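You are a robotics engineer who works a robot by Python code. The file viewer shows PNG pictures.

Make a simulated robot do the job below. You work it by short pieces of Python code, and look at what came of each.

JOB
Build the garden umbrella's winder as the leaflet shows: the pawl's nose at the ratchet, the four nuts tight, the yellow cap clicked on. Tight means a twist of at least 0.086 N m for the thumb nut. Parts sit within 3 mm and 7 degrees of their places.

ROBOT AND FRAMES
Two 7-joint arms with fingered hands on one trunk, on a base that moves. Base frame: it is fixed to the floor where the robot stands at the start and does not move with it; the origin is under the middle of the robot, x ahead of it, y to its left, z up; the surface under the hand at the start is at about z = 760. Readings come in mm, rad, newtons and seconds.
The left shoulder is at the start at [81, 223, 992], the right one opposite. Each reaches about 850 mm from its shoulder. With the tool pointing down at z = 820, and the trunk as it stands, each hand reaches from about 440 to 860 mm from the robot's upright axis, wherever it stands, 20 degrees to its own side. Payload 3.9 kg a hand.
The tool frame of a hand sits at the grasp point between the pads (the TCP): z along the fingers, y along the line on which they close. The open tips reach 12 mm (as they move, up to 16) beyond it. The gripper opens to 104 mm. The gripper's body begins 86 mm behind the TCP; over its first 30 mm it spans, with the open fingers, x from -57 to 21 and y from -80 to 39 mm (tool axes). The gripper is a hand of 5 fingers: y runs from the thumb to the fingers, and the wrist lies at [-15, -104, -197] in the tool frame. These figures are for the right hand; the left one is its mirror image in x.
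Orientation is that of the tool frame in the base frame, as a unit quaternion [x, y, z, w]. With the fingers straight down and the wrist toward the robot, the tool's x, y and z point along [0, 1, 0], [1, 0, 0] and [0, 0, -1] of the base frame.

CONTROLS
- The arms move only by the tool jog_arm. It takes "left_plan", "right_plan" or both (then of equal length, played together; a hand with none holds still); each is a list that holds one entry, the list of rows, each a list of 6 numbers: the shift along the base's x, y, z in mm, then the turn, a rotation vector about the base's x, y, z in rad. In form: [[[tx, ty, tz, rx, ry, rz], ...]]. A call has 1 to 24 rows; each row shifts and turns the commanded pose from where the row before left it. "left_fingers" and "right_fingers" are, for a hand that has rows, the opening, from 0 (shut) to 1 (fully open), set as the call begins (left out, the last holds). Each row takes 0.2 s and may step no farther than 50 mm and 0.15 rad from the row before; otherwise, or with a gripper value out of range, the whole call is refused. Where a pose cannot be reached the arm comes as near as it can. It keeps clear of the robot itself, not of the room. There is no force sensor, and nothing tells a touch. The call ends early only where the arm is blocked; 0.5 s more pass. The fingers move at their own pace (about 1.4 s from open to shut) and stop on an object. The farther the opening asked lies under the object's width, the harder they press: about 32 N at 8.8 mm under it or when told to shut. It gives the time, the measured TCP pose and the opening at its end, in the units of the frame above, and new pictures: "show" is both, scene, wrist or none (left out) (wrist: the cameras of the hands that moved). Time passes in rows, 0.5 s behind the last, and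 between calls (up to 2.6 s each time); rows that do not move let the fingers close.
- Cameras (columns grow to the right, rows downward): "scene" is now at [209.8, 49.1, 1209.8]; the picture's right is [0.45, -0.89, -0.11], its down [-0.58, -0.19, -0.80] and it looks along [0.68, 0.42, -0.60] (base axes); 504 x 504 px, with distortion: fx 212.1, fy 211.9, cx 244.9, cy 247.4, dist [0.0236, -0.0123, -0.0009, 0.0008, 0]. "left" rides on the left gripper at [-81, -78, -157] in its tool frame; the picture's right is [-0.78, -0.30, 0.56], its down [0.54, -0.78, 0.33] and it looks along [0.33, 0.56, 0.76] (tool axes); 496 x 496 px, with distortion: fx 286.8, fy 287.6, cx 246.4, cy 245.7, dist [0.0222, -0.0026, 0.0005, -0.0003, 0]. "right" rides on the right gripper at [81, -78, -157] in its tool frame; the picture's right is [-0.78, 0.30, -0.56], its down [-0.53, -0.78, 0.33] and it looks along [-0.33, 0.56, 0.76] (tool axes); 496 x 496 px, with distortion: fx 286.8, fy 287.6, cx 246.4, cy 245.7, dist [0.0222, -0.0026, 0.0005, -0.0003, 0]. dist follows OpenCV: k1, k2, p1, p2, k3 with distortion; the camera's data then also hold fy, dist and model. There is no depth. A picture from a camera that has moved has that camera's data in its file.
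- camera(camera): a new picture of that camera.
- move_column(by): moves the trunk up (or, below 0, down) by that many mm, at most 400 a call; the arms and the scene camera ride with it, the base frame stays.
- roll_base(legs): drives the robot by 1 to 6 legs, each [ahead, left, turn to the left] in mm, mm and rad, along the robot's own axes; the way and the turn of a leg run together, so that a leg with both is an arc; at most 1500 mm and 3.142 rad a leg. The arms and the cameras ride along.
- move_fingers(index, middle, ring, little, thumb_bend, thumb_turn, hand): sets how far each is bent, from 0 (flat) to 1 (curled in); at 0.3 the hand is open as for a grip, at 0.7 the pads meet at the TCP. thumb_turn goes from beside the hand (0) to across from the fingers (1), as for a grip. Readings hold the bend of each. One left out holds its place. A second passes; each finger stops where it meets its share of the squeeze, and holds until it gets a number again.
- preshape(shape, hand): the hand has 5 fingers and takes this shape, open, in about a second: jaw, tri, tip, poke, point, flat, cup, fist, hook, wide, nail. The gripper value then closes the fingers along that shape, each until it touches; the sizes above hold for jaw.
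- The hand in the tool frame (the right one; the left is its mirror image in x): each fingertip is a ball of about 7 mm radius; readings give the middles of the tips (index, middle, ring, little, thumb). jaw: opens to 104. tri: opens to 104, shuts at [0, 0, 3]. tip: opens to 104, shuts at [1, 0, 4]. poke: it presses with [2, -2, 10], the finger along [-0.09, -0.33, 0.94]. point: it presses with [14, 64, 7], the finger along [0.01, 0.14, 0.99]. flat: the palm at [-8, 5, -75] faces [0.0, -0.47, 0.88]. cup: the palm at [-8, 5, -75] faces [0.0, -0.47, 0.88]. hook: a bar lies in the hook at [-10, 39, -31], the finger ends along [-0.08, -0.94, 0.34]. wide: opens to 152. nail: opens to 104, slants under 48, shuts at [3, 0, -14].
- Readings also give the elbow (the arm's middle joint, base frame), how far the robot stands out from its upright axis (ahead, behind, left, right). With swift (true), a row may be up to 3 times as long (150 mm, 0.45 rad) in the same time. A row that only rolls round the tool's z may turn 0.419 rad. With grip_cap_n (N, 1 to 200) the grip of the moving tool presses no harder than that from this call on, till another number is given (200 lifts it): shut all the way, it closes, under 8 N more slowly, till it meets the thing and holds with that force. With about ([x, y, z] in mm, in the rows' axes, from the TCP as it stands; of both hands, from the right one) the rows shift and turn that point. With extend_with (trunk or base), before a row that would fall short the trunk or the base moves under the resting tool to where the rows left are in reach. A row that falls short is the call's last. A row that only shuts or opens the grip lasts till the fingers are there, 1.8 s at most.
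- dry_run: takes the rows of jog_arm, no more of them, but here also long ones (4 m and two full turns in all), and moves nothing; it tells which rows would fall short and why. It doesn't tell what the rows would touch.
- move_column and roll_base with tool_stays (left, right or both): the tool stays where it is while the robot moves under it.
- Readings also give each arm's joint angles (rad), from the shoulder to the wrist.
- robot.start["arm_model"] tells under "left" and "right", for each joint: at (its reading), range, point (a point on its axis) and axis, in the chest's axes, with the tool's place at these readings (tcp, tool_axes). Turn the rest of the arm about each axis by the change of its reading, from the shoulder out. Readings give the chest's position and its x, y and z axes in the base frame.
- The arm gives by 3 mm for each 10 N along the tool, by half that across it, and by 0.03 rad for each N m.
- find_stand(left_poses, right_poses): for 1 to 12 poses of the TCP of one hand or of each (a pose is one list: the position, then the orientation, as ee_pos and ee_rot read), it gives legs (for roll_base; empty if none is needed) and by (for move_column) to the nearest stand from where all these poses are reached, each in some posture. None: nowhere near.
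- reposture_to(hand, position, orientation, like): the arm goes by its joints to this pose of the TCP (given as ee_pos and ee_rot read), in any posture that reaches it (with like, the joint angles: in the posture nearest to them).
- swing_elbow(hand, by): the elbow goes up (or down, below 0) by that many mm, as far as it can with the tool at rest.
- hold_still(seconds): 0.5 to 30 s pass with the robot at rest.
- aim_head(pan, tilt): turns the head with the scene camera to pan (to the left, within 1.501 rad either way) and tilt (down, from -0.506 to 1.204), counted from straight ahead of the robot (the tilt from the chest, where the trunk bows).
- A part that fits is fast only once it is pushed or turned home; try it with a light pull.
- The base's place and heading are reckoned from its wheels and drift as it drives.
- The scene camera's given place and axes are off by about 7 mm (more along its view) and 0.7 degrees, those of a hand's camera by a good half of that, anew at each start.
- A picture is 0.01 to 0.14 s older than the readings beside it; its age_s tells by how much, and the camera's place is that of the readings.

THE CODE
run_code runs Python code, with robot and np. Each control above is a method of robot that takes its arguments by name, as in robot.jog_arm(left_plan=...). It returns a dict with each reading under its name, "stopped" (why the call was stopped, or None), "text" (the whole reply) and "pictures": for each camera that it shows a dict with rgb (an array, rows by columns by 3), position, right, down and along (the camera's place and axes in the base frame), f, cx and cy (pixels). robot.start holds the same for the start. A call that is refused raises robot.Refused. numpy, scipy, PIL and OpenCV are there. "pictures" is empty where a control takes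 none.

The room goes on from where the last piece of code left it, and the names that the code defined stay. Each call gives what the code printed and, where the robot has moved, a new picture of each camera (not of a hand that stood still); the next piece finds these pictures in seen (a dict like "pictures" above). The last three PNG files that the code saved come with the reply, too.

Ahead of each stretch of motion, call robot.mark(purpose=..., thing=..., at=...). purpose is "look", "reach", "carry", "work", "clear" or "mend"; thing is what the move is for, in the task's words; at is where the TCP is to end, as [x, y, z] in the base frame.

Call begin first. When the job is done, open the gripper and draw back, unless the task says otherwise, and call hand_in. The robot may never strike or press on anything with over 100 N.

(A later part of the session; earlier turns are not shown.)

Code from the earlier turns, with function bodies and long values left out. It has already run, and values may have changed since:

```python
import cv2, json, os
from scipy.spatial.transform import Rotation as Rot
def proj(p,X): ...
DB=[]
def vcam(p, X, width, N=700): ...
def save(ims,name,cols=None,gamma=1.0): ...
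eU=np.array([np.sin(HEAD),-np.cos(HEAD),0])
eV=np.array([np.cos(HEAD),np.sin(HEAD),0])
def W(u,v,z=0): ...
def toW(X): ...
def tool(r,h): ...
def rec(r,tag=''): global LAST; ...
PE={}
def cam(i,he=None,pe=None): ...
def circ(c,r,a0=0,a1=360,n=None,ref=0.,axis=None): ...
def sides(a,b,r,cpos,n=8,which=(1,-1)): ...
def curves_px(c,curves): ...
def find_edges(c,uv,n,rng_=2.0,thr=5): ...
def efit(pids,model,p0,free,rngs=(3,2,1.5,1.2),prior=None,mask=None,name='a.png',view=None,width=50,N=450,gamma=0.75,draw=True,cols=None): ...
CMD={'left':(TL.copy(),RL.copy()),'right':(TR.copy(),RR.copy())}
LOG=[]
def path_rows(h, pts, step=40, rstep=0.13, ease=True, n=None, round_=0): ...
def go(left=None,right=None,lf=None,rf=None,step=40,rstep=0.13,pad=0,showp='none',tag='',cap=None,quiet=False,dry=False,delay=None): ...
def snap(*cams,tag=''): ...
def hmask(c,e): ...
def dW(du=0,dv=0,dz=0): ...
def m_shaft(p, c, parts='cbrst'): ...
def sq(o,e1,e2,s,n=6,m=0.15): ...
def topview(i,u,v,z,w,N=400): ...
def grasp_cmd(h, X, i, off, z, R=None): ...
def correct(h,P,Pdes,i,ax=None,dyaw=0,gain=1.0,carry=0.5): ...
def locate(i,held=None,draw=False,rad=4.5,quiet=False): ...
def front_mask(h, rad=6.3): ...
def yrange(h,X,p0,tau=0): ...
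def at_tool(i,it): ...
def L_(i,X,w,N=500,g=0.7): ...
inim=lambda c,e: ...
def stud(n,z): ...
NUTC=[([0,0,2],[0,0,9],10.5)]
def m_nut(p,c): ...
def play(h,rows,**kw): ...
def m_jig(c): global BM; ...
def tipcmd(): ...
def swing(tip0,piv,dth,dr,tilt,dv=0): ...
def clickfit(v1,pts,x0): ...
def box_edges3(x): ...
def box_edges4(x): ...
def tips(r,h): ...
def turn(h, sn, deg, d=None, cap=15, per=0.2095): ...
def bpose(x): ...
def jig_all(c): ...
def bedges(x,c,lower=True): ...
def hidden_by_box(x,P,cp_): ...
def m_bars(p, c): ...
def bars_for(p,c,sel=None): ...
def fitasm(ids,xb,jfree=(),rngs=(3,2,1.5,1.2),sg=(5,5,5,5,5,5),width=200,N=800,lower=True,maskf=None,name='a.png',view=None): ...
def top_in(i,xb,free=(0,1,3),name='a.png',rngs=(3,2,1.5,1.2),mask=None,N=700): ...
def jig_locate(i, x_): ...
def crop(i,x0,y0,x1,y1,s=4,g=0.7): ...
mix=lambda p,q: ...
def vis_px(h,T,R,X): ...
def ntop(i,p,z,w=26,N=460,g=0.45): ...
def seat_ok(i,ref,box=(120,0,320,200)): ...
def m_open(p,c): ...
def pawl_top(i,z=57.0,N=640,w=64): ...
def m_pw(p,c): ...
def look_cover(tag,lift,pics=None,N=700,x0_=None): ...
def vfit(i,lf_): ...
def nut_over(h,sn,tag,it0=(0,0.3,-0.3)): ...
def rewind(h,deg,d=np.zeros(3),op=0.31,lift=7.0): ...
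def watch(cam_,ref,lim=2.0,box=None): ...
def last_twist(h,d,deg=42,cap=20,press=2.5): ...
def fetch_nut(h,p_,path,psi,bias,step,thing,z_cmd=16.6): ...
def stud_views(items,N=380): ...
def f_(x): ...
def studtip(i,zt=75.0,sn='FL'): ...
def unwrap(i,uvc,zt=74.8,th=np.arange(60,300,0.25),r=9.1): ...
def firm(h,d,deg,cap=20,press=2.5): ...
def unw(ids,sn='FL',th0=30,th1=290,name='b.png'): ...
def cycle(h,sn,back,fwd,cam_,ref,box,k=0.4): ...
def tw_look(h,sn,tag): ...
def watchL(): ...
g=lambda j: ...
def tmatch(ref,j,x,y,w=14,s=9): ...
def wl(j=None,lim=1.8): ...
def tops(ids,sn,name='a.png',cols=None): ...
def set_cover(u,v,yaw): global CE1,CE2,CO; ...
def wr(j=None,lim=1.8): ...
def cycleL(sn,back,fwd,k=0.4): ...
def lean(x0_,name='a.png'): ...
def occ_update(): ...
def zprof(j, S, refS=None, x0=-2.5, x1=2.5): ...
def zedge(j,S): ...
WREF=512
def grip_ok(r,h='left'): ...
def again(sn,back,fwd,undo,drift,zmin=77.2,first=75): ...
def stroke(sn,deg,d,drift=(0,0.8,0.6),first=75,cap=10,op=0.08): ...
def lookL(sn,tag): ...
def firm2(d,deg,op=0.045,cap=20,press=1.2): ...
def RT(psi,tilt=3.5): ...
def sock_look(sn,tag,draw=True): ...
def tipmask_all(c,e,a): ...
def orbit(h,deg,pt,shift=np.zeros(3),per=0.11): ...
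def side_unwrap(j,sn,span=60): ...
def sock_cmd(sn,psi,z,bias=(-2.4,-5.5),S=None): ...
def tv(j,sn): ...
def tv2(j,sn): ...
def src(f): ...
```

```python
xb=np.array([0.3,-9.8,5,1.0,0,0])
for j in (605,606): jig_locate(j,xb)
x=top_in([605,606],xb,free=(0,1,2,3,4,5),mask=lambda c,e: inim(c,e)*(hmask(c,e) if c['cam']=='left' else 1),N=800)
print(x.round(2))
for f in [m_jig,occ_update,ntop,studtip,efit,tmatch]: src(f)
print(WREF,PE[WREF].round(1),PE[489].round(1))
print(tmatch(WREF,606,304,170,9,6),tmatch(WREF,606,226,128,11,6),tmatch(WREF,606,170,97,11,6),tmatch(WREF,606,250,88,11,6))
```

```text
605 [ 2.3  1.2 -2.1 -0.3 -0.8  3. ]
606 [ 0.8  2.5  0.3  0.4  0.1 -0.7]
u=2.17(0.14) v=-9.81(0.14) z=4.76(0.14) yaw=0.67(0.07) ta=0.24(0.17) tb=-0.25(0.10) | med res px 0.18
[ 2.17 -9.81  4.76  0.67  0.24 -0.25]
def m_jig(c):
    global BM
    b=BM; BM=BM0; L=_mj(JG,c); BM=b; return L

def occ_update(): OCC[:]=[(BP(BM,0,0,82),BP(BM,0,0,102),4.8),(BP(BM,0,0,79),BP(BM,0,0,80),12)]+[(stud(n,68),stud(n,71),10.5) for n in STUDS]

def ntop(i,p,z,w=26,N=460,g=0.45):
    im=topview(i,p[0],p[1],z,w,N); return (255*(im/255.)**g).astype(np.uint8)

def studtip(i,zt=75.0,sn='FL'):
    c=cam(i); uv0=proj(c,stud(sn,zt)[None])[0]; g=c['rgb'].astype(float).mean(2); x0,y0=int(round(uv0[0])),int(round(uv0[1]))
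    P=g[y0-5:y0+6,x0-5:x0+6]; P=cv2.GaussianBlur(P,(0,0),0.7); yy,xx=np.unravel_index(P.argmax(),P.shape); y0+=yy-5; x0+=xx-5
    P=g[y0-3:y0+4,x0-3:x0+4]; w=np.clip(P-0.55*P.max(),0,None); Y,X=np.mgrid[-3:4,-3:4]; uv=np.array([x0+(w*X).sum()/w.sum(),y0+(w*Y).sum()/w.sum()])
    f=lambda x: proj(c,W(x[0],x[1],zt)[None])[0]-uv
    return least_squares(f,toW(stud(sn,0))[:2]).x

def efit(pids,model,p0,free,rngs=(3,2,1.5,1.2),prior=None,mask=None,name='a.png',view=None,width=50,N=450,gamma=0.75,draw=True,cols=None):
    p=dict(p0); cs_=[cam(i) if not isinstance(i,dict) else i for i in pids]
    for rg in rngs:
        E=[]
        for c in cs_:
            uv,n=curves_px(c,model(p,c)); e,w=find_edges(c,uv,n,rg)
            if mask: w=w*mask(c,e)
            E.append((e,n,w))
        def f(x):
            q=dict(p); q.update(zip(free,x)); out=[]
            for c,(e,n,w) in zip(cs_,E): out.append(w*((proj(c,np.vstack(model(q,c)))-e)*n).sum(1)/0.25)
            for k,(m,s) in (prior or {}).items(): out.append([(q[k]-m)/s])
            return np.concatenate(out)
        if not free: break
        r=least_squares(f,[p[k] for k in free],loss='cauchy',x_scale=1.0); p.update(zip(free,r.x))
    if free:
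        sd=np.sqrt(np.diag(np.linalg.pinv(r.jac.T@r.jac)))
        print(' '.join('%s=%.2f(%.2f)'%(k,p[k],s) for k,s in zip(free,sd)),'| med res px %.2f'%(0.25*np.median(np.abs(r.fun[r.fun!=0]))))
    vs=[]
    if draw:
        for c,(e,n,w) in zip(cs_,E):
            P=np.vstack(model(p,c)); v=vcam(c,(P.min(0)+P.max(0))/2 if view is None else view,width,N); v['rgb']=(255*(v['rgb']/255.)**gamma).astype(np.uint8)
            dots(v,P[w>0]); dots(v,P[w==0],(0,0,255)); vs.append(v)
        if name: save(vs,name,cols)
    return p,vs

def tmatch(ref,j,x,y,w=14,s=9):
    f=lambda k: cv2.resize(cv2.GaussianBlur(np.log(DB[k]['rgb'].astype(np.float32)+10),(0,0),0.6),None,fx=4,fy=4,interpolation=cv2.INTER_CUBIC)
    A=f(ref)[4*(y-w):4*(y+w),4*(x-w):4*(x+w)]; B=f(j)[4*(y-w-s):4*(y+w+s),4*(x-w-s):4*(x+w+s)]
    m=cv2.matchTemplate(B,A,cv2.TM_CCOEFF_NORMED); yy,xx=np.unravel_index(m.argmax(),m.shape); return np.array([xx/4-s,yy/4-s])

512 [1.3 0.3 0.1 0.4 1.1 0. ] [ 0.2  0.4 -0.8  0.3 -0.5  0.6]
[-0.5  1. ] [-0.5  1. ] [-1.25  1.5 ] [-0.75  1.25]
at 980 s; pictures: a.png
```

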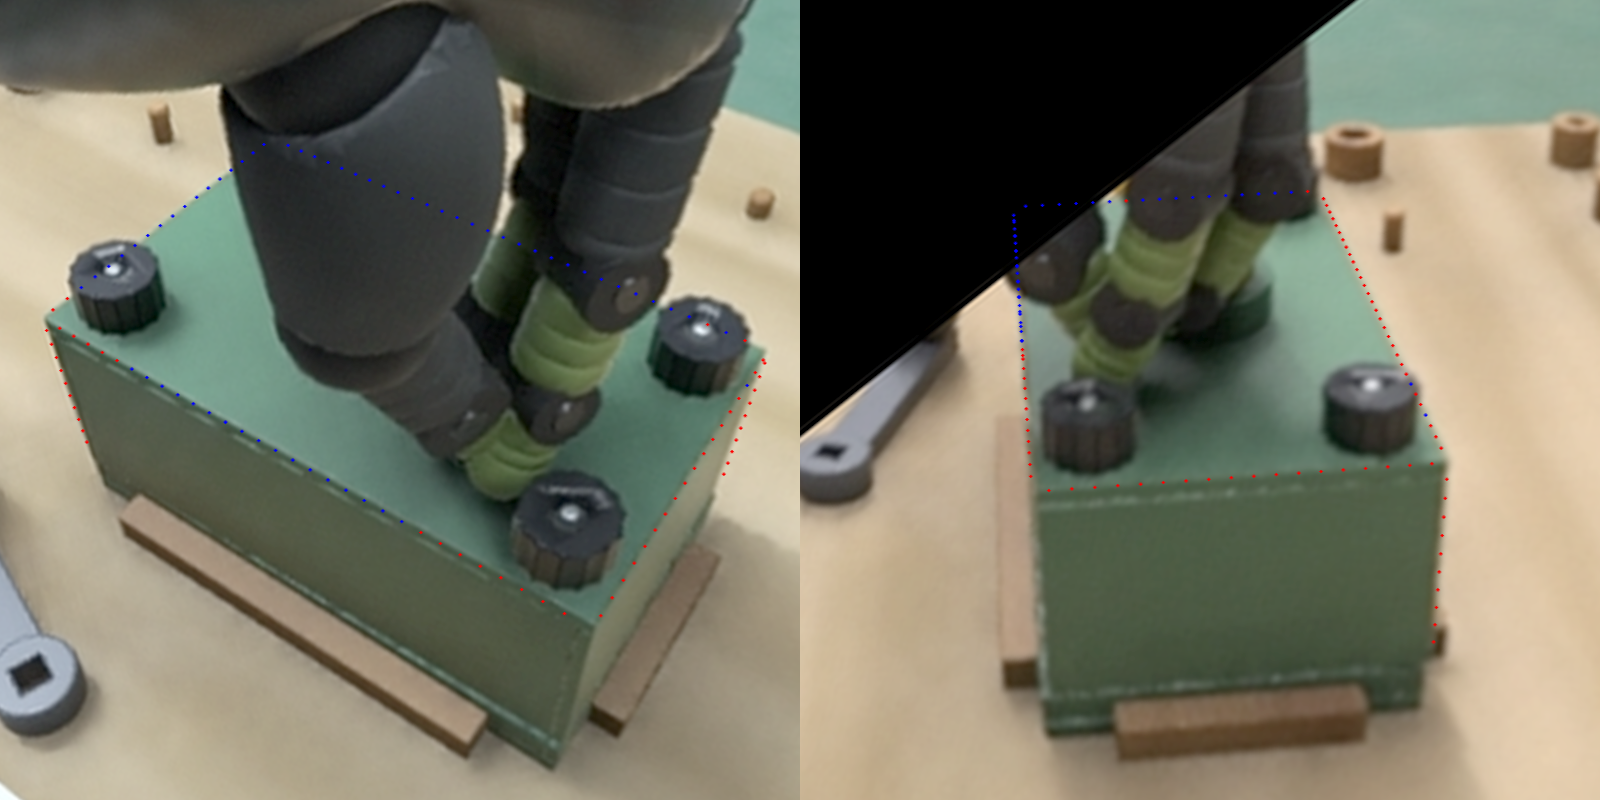

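```python
locate(605,('left',NUTC)); 
for j in (577,585,597,599,605): print(j,DB[j]['cam'],DB[j]['tag'],'t',DB[j]['read']['t'])
tops([577,585,605],'FR')
for sn in ('FR','BR','FL'): print(sn,studtip(605,sn=sn).round(1),toW(stud(sn,0)).round(1))
save([L_(j,stud('FR',70),30,500,0.4)['rgb'] for j in [k for k in range(570,607) if DB[k]['cam']=='right'][-12:]],'b.png',4)
print([(k,DB[k]['tag'],DB[k]['read']['t']) for k in range(570,607) if DB[k]['cam']=='right'][-12:])
```

```text
locate 605 left [ 1.5  3.  -0.9 -1.5 -0.7 -5.3] n 101 score 0.56 med px 0.18
577 left BR socket t 943.6
585 left BL socket t 952.9
597 left FR open last t 970.0
599 left FR last 1 t 973.0
605 left lean t 980.0
FR [ 54.2 -37.3] [ 54.8 -36.9   0. ]
BR [54.1 16.3] [54.7 17.1  0. ]
FL [-54.  -37.1] [-53.2 -37.1   0. ]
[(582, 'watch', 948.6), (584, 'watch', 952.9), (586, 'watch', 955.9), (588, 'watch', 960.3), (590, 'watch', 961.5), (592, 'watch', 964.9), (594, 'watch', 965.8), (596, 'watch', 970.0), (598, 'watch', 973.0), (602, 'lean', 973.0), (604, 'lean', 976.9), (606, 'lean', 980.0)]
at 980 s; pictures: a.png, b.png
```

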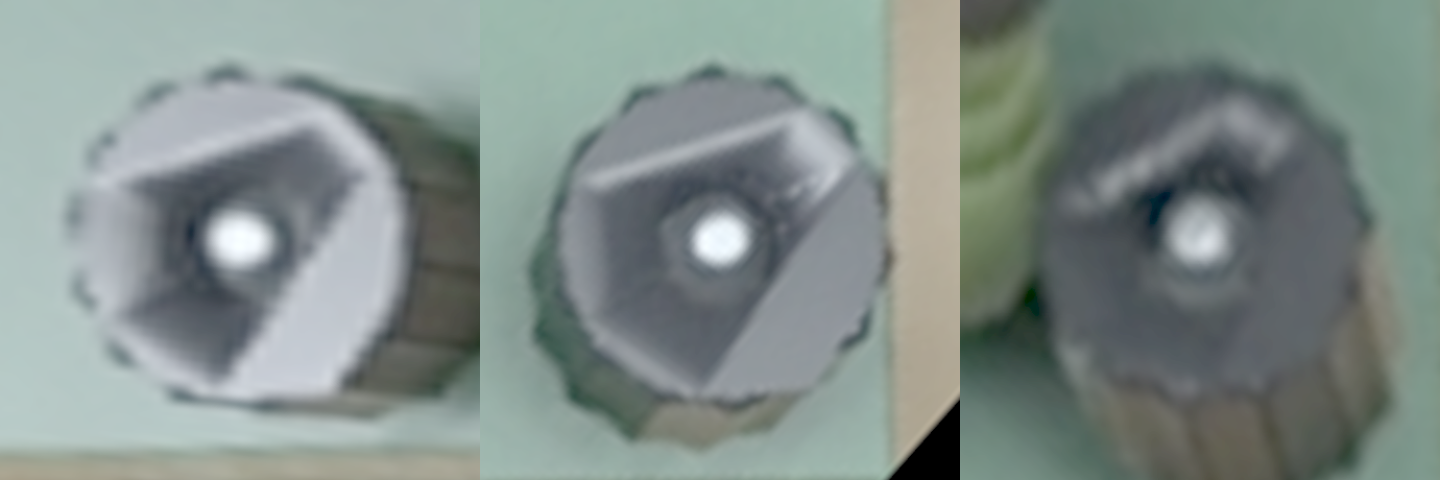

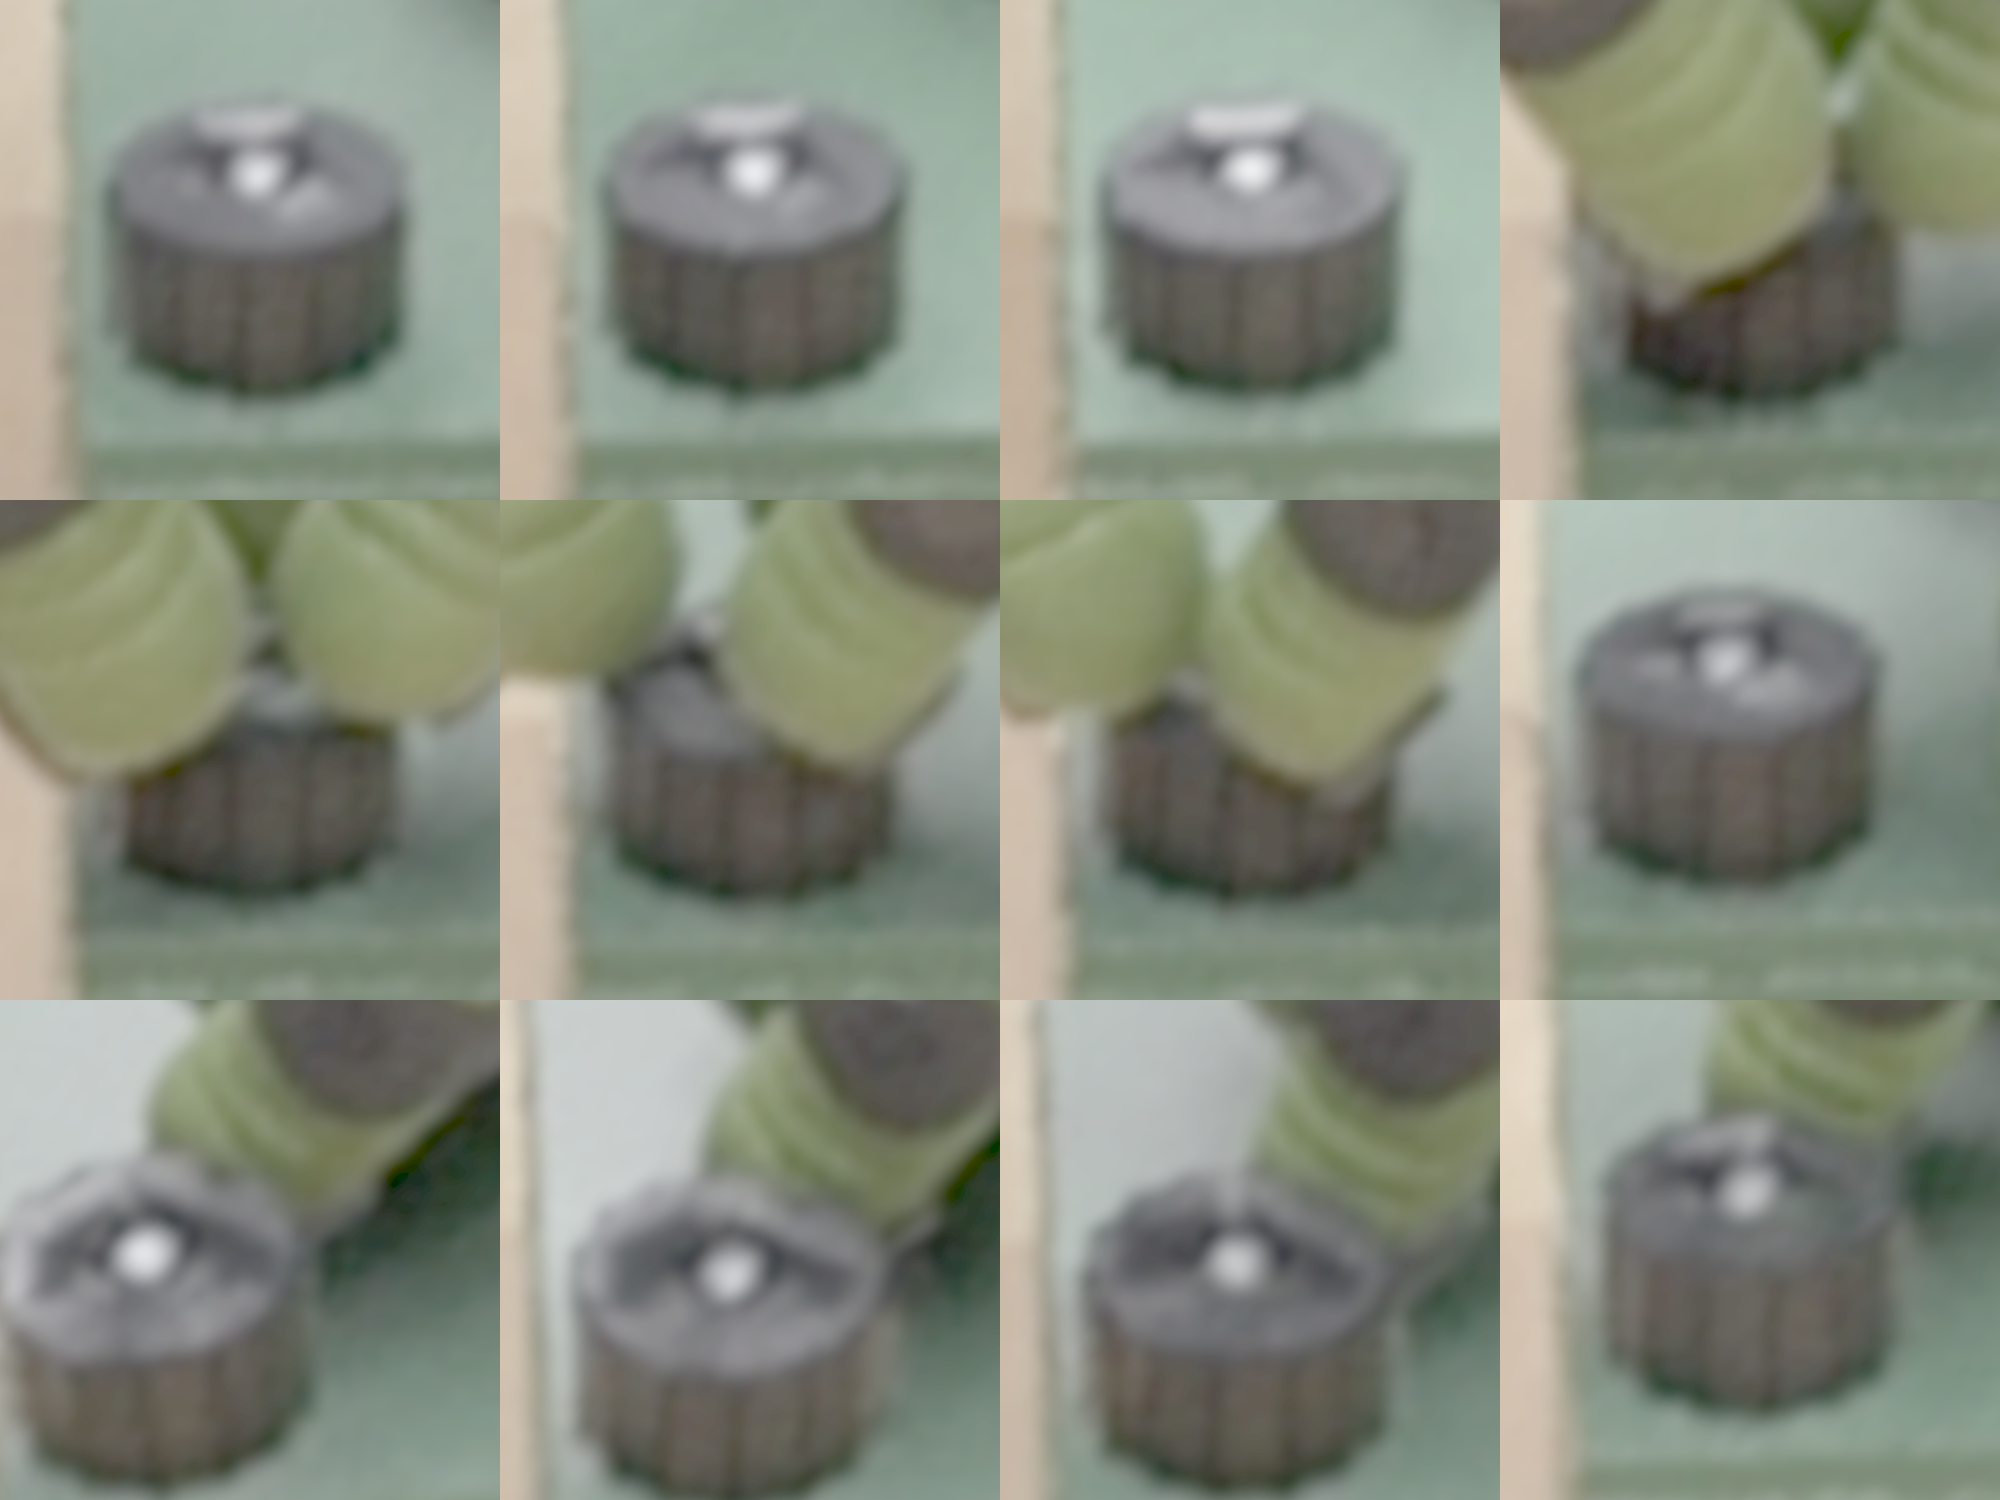

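```python
tgt=sock_cmd('FR',33,88.5,bias=(-2.4,-5.8),S=np.array([54.8,-36.9]))
print(toW(tgt).round(1))
robot.mark(purpose='mend',thing='front right thumb nut',at=[float(x) for x in tgt])
c0=toW(CMD['left'][0])
r=go(left=[(W(c0[0]+1,c0[1],93.5),RT(-10)),(tgt+dW(0,0,3.5),RT(33))],step=12,rstep=0.12)
r=rec(robot.move_fingers(index=0.715,middle=0.705,thumb_bend=0.68,thumb_turn=1.0,hand='left')); print(r['left_fingertips'])
WREF_old=WREF
a,b,q=sock_look('FR','FR socket 2')
```

```text
[ 59.9 -29.7  88.5]
left t 982.5 W [ 56.9 -37.8  87.2] psi 32.8 tilt 3.3 w 0.1 q [2.232, -0.047, -1.845, 1.508, 1.381, -1.655, 2.07] stopped None
   err(meas-cmd) uvz [-3.  -8.1 -4.8] rot mrad [-3.  3. -4.] tips [[-8.4, 1.1, 2.7], [9.4, 0.8, 1.6], [-0.9, 3.2, 0.3]]
[[-6.2, 4.2, 3.2], [9.9, 6.9, 4.1], [25.1, -4.0, -65.1], [36.4, -7.1, -70.9], [0.2, -10.8, 2.9]]
pic 607 right watch
  winder px [-0.25  0.  ] [-1.   0.5] [0.   0.25] ref [-0.25  0.75]
pic 608 left FR socket 2
u=54.17(0.09) v=-37.25(0.15) | med res px 0.11
  nut in tool [ 1.2 -1.3 13.8] model [ 0.4 -1.3 13.8] true [ 54.9 -36.2  88.6] cmd [ 59.9 -29.7  92. ]
at 984 s; pictures: scene, left, b.png
```

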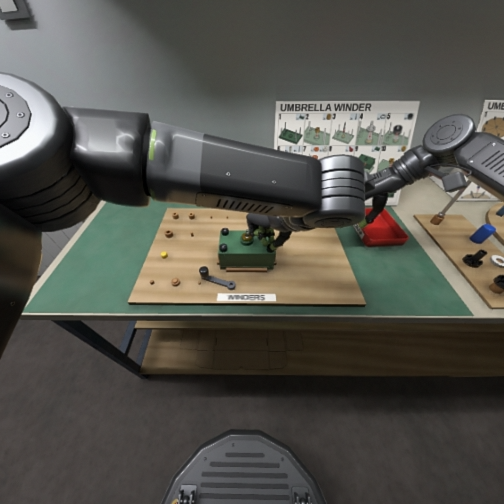

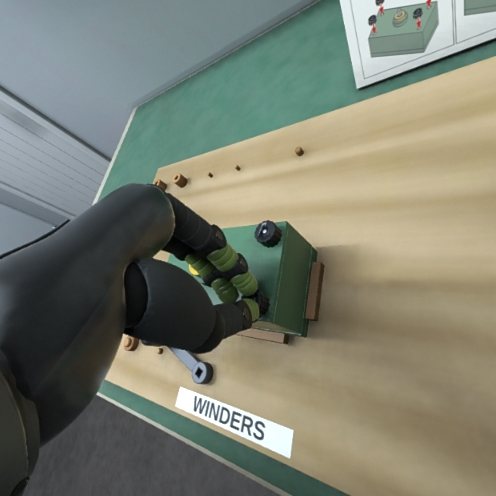

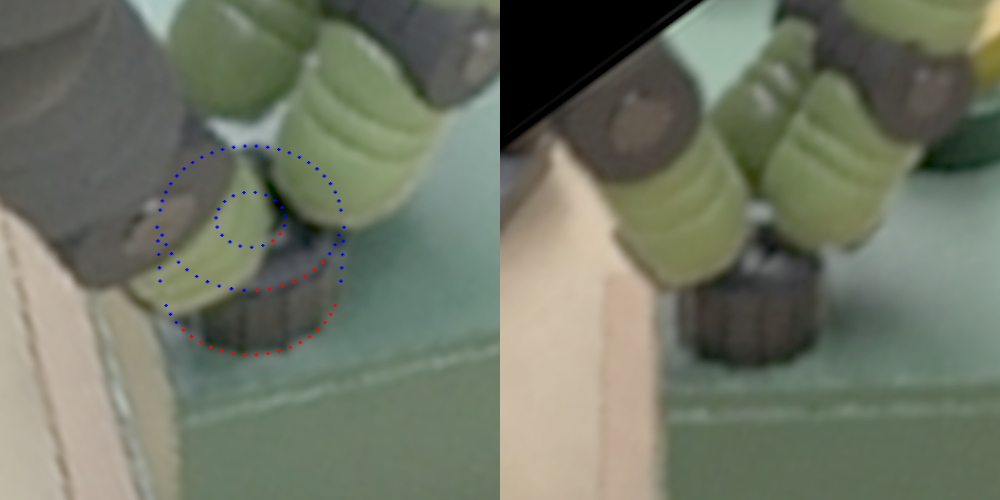

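```python
robot.mark(purpose='work',thing='front right thumb nut',at=[float(x) for x in W(57,-36,85)])
j0=607
r=play('left',[list(dW(1.9,0.4,-3.5)/2)+[0,0,0]]*2+[list(dW(-1.6,-1.3,-15.5)/6)+[0,0,0]]*6+orbit('left',-38.6,(3.3,0,9)))
j1=wr(lim=3)
save([L_(j,stud('FR',70),30,500,0.4)['rgb'] for j in (596,j0,j1)],'a.png',3)
```

```text
left t 987.9 psi -5.6 err [-0.8 -4.6 13.4] rot [-11. -14.   1.] tips [[-5.4, 4.9, 3.2], [11.5, 4.6, 1.6], [-3.1, -10.2, 2.1]] None
pic 609 right watch
  winder px [0.25 0.  ] [-0.5  0.5] [0.25 0.5 ] ref [-0.25  1.5 ]
at 988 s; pictures: scene, left, a.png
```

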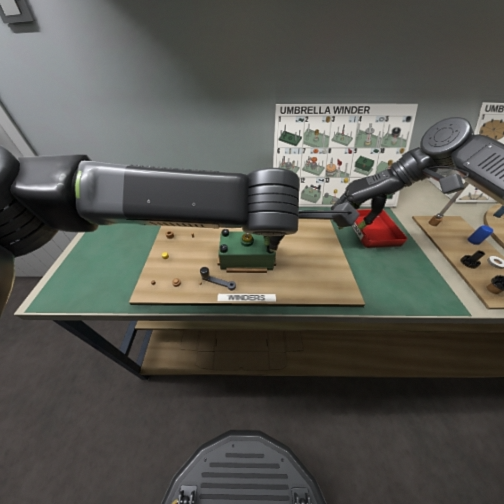

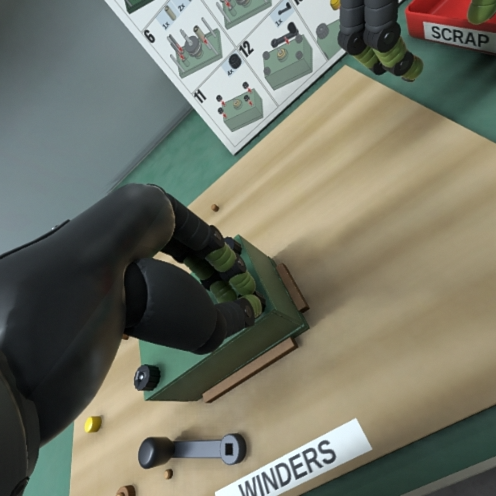

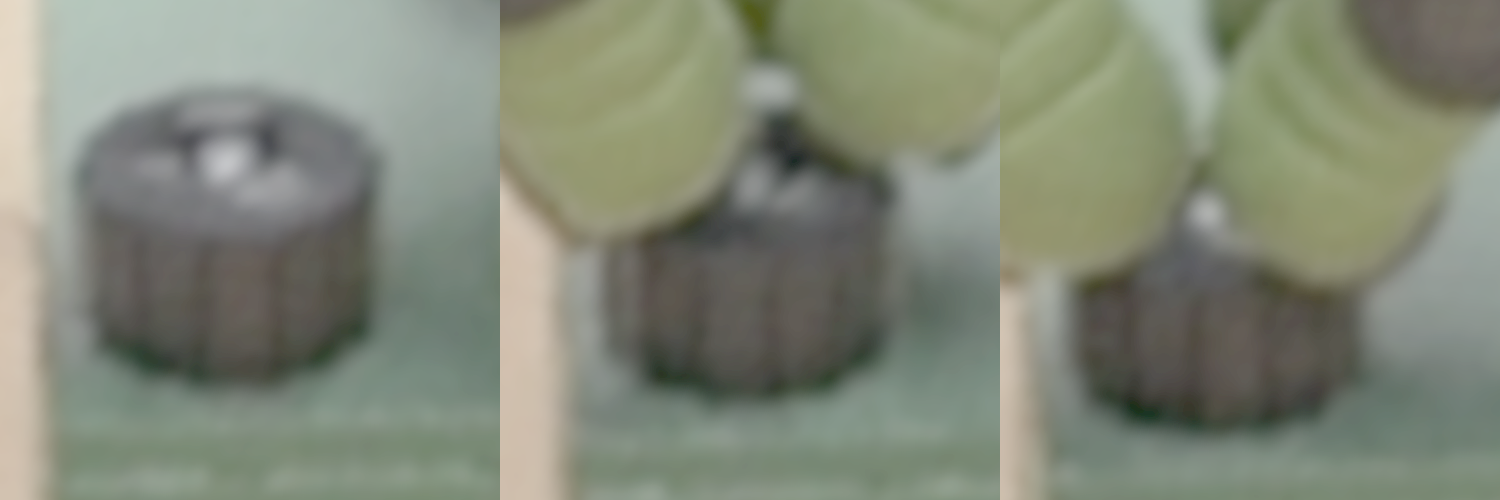

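```python
r=play('left',orbit('left',-13,(3.3,0,9)))
j2=wr(lim=3)
def ribprof(j,sn='FR'):
    im=L_(j,stud(sn,70),30,500,1.0)['rgb'].astype(float).mean(2); return im
save([L_(j,stud('FR',70),30,500,0.4)['rgb'] for j in (596,j1,j2)],'a.png',3)
```

```text
left t 989.1 psi -18.6 err [-0.5 -4.2 13.4] rot [-11. -10.   0.] tips [[-4.7, 6.2, 3.0], [11.5, 4.6, 1.6], [-4.2, -10.1, 2.2]] None
pic 610 right watch
  winder px [0.25 0.25] [-0.5   0.75] [0.25 0.75] ref [-0.25  1.5 ]
at 989 s; pictures: scene, left, a.png
```

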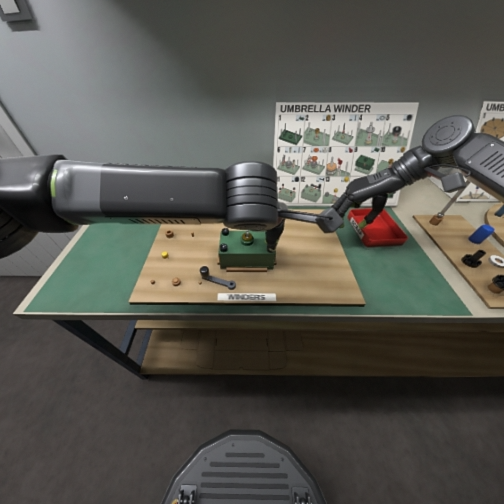

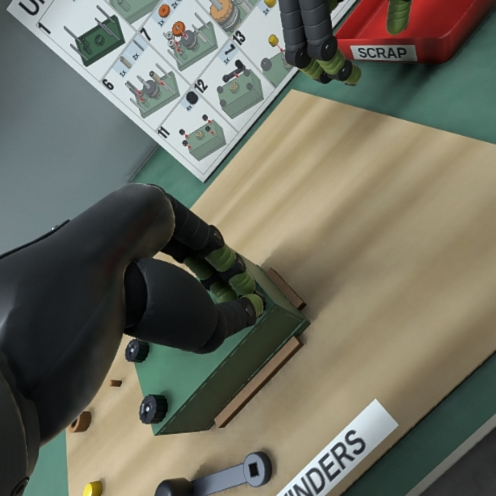

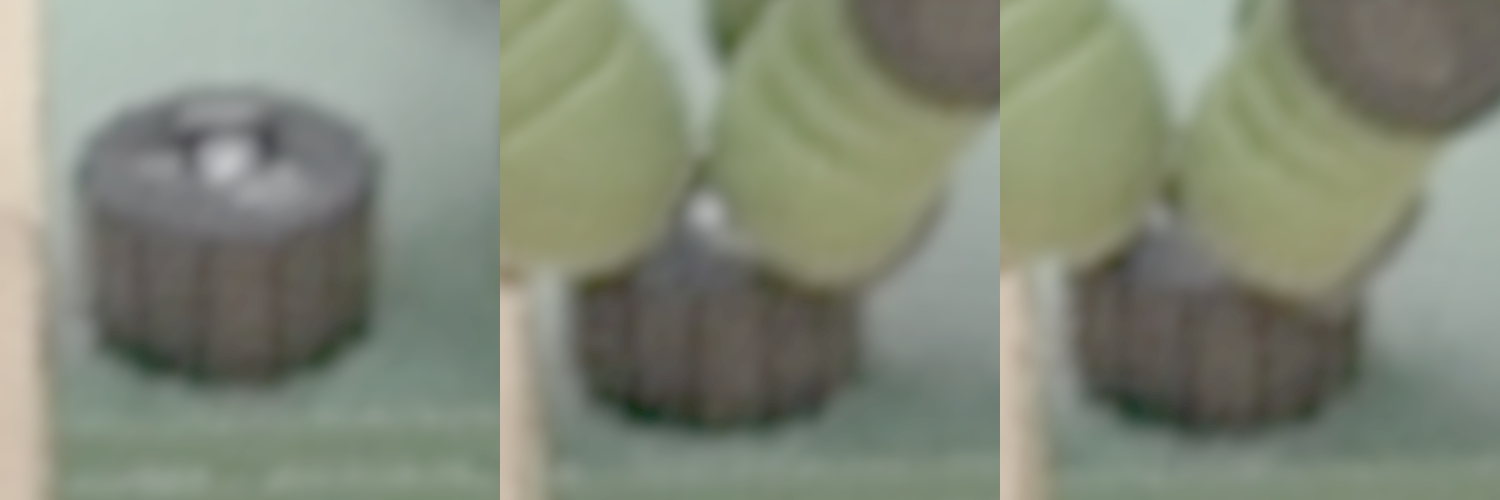

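```python
r=play('left',orbit('left',-19,(3.3,0,9)))
j3=wr(lim=3)
save([L_(j,stud('FR',70),30,500,0.4)['rgb'] for j in (j1,j2,j3)],'a.png',3)
```

```text
left t 990.4 psi -37.6 err [-0.9 -5.  11.3] rot [-9. -7. -0.] tips [[-4.6, 7.7, 3.5], [10.9, 3.8, 1.2], [-5.6, -9.2, 1.1]] None
pic 611 right watch
  winder px [0.   0.25] [-0.75  0.75] [0.  0.5] ref [-0.25  1.25]
at 990 s; pictures: scene, left, a.png
```

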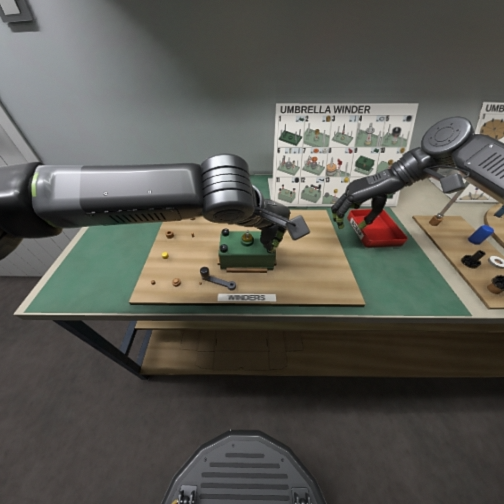

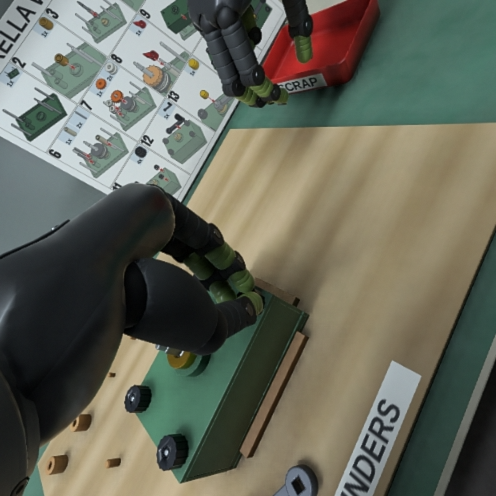

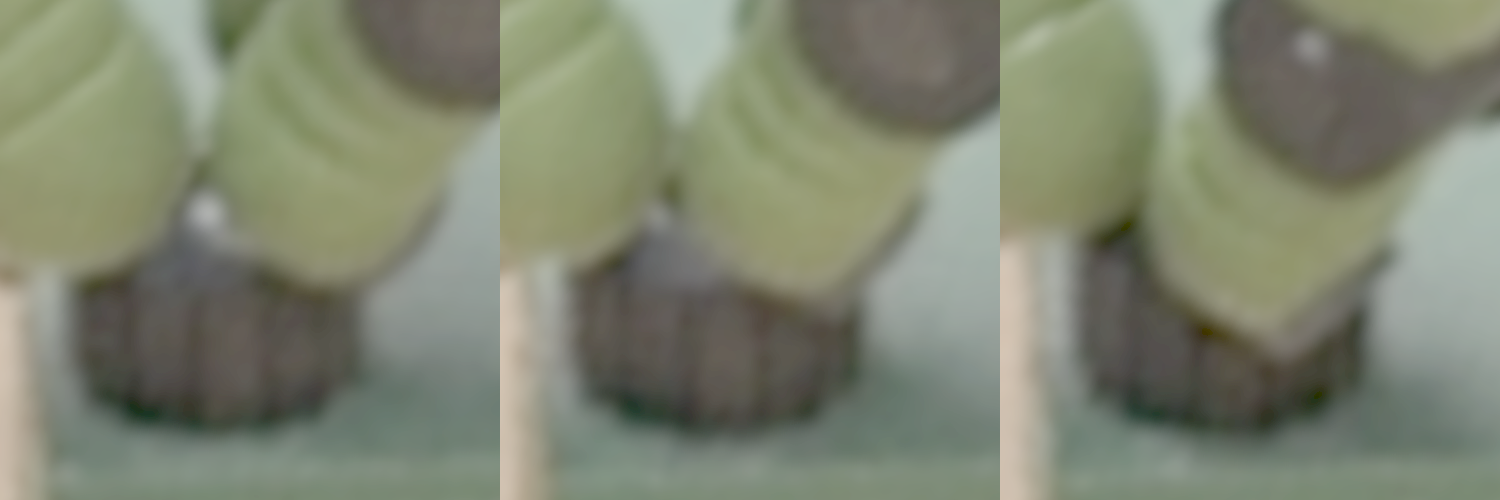

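```python
a,=snap('left',tag='FR done')
for f in [vcam,topview,crop,save,m_shaft,sq,circ,sides,curves_px,find_edges,m_nut,front_mask,hmask,grasp_cmd,correct,at_tool,yrange,path_rows]: src(f)
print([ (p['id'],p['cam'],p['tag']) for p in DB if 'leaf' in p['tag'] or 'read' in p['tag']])
```

```text
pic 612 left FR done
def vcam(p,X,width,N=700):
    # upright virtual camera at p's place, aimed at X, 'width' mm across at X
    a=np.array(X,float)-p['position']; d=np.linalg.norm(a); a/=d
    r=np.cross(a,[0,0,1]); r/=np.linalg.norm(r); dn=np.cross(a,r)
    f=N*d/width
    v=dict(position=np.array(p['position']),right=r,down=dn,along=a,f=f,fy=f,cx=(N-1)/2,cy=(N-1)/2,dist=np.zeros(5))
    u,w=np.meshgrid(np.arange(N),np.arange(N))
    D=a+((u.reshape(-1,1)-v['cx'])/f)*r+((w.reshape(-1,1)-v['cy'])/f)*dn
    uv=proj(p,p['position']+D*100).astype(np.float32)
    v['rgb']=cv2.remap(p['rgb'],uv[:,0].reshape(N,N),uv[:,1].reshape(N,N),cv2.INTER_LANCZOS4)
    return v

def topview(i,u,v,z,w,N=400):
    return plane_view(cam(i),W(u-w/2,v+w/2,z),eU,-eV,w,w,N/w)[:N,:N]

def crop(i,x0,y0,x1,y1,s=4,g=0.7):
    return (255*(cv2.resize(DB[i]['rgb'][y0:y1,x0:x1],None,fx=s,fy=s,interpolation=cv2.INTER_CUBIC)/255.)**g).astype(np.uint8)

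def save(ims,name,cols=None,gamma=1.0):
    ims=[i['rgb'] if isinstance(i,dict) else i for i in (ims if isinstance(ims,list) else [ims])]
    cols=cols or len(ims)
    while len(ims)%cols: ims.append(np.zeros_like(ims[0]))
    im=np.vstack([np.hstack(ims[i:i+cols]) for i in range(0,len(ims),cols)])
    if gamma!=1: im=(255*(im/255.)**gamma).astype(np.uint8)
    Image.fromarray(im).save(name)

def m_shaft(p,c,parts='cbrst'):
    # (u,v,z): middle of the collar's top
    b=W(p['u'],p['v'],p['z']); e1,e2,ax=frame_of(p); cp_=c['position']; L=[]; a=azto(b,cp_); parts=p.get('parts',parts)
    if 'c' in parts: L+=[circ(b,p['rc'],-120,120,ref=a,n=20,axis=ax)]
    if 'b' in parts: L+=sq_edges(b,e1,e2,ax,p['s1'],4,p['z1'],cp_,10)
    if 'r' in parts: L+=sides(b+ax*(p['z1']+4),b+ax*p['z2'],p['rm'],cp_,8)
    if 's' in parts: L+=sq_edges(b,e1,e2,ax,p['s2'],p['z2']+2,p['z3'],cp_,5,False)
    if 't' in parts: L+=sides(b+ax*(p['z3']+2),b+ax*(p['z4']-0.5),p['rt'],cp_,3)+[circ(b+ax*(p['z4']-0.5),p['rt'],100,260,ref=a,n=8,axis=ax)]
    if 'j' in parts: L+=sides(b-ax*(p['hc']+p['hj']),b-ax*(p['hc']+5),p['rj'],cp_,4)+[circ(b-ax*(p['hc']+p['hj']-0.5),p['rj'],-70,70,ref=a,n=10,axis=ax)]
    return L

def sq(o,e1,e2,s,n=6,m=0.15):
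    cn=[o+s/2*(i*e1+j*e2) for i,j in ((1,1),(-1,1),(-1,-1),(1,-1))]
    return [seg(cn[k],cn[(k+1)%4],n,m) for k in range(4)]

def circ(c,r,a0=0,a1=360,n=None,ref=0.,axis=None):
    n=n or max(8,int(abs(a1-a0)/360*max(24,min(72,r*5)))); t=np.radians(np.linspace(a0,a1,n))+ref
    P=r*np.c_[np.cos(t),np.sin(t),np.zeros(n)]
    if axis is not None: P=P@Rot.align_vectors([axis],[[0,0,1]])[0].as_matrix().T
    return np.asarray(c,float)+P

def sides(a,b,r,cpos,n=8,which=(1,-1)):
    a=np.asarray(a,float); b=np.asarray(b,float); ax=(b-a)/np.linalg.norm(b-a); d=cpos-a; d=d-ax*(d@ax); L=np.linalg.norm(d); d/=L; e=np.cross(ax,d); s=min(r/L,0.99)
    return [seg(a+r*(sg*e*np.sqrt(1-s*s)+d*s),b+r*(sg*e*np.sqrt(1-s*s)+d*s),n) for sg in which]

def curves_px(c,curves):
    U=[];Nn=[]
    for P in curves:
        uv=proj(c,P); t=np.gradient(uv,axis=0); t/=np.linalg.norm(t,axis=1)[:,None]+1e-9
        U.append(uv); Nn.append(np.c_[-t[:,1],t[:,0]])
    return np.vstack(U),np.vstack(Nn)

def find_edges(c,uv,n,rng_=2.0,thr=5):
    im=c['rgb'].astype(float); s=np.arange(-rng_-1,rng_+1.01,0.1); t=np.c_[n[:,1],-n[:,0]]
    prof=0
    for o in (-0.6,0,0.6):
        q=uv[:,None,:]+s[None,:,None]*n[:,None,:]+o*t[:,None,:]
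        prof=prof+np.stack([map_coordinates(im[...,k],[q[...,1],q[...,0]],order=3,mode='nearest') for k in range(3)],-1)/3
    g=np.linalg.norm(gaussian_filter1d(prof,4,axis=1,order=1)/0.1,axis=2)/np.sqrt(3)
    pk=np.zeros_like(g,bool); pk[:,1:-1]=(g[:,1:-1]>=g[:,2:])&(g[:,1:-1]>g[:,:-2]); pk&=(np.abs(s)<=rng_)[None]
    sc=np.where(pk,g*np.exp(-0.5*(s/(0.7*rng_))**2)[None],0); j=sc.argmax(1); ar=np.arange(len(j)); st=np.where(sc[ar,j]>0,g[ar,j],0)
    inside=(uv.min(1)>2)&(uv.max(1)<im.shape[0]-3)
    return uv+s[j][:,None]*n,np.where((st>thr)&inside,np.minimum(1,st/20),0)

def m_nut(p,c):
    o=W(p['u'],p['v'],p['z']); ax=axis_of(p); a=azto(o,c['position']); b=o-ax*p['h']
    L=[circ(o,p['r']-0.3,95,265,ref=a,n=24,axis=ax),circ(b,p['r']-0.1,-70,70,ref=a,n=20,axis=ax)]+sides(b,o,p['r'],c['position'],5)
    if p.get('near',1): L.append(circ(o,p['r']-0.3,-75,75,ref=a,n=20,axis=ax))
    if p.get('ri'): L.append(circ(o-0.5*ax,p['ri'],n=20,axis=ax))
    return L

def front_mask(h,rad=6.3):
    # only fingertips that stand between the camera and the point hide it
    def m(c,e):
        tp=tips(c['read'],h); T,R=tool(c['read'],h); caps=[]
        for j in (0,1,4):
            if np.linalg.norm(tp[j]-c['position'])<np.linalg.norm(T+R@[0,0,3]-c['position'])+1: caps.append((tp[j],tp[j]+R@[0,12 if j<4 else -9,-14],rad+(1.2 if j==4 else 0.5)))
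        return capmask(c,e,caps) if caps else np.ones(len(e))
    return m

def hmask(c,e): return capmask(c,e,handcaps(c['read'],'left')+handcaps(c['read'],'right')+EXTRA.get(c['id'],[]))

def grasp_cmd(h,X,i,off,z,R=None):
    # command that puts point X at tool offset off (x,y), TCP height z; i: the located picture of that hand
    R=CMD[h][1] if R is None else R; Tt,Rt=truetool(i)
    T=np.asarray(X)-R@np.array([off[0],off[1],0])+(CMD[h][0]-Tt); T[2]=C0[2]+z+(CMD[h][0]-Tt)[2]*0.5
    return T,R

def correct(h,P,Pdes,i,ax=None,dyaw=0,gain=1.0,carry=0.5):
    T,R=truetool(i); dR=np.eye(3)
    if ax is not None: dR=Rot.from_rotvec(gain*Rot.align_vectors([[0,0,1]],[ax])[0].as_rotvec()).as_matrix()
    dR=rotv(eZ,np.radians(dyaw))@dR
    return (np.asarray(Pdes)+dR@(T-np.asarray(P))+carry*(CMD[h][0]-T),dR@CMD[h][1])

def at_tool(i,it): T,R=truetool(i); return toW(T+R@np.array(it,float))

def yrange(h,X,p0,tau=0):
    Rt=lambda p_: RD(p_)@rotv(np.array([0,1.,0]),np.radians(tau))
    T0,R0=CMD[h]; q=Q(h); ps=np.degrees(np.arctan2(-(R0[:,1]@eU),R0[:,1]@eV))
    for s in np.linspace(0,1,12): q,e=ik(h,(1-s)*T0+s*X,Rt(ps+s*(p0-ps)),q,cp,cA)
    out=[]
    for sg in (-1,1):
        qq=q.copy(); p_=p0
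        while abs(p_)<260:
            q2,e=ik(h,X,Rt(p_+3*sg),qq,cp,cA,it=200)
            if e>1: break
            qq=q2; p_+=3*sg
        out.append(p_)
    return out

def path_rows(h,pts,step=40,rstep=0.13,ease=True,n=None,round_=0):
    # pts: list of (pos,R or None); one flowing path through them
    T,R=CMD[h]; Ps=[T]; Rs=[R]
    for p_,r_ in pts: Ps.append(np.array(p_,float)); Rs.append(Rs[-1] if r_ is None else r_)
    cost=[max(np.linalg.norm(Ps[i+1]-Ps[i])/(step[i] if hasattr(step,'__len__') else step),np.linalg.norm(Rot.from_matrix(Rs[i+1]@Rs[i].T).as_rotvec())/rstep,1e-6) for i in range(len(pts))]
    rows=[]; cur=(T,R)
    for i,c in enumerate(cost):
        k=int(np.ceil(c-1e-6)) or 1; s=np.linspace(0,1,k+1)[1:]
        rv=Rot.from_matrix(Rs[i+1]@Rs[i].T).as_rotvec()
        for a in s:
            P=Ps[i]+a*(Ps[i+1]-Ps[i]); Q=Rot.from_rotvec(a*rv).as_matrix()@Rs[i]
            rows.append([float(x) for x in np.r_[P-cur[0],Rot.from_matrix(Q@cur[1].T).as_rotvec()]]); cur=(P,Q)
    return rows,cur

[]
at 990 s; pictures: none, as the robot has not moved
```

```python
def best_views(X,cams=('left','right'),t0=0,n=8,margin=25):
    out=[]
    for p in DB:
        if p['cam'] not in cams or p['read'].get('t',0)<t0: continue
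        c=cam(p['id']); d=X-c['position']
        if d@c['along']<30: continue
        uv=proj(c,X[None])[0]
        if uv.min()<margin or uv.max()>496-margin: continue
        if abs(np.degrees(np.arccos(d@c['along']/np.linalg.norm(d))))>52: continue
        try: 
            if not hmask(c,uv[None])[0]: continue
        except Exception as e: pass
        out.append((round(np.linalg.norm(d)),p['id'],p['cam'],round(np.degrees(np.arcsin(-d[2]/np.linalg.norm(d)))),round(np.degrees(np.arctan2(-(d@eV),-(d@eU))))))
    return sorted(out)[:n]
print('crank',best_views(W(-65,-85,15),t0=500,n=25))
print('cap',best_views(W(-211,-8,12),t0=0,n=15))
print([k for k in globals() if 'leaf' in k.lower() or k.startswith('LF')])
import glob; print(glob.glob('*.png'))
```

```text
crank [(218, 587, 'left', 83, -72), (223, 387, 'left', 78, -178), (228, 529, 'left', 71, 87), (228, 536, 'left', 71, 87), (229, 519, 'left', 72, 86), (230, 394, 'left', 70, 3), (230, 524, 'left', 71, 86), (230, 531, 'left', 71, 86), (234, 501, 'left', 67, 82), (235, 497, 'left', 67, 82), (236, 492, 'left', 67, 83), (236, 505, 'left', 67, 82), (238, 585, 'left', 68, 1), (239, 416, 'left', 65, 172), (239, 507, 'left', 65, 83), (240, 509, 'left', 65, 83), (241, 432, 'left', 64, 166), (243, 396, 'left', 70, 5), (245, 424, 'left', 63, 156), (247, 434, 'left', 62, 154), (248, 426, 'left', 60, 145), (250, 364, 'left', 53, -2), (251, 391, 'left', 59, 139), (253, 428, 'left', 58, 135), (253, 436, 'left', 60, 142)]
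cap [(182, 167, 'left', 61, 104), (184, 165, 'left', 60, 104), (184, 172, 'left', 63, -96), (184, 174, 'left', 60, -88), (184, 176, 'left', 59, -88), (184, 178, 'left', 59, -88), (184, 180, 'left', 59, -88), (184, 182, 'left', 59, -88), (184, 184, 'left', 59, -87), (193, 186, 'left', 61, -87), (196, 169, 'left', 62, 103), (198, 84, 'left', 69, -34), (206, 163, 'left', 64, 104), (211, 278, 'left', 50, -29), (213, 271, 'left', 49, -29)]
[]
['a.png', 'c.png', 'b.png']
at 990 s; pictures: none, as the robot has not moved
```

```python
ids=[587,529,519,585,416,424,612,605]
save([L_(j,W(-66,-85,14),125,480,0.6)['rgb'] for j in ids],'a.png',4)
# leaflet: locate step 12 by two rays
def ray(c,uv):
    x=cv2.undistortPoints(np.array([[uv]],float),np.array([[c['f'],0,c['cx']],[0,c.get('fy',c['f']),c['cy']],[0,0,1]]),np.array(c['dist'],float))[0,0]
    d=c['along']+x[0]*c['right']+x[1]*c['down']; return d/np.linalg.norm(d)
def tri2(obs):
    A=np.zeros((3,3)); b=np.zeros(3)
    for i,uv in obs:
        c=cam(i); d=ray(c,uv); M=np.eye(3)-np.outer(d,d); A+=M; b+=M@c['position']
    return np.linalg.solve(A,b)
P12=tri2([(612,(185,140)),(601,(268,60)),(608,(490,5))][:2]); print(toW(P12))
bv=best_views(P12,n=12,margin=45); print(bv)
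save([L_(b_[1],P12+dW(25,0,0),170,640,1.0)['rgb'] for b_ in bv[:6]],'b.png',3)
```

```text
[217.40084699 251.83086506  29.37481662]
[(261, 146, 'right', 34, -113), (262, 144, 'right', 35, -113), (284, 142, 'right', 40, -113), (300, 168, 'right', 29, -137), (301, 166, 'right', 29, -137), (307, 170, 'right', 31, -137), (314, 164, 'right', 33, -137), (335, 13, 'left', 32, -117), (341, 327, 'right', 25, -89), (341, 336, 'right', 26, -89), (341, 365, 'right', 25, -89), (341, 381, 'right', 26, -89)]
at 990 s; pictures: a.png, b.png
```

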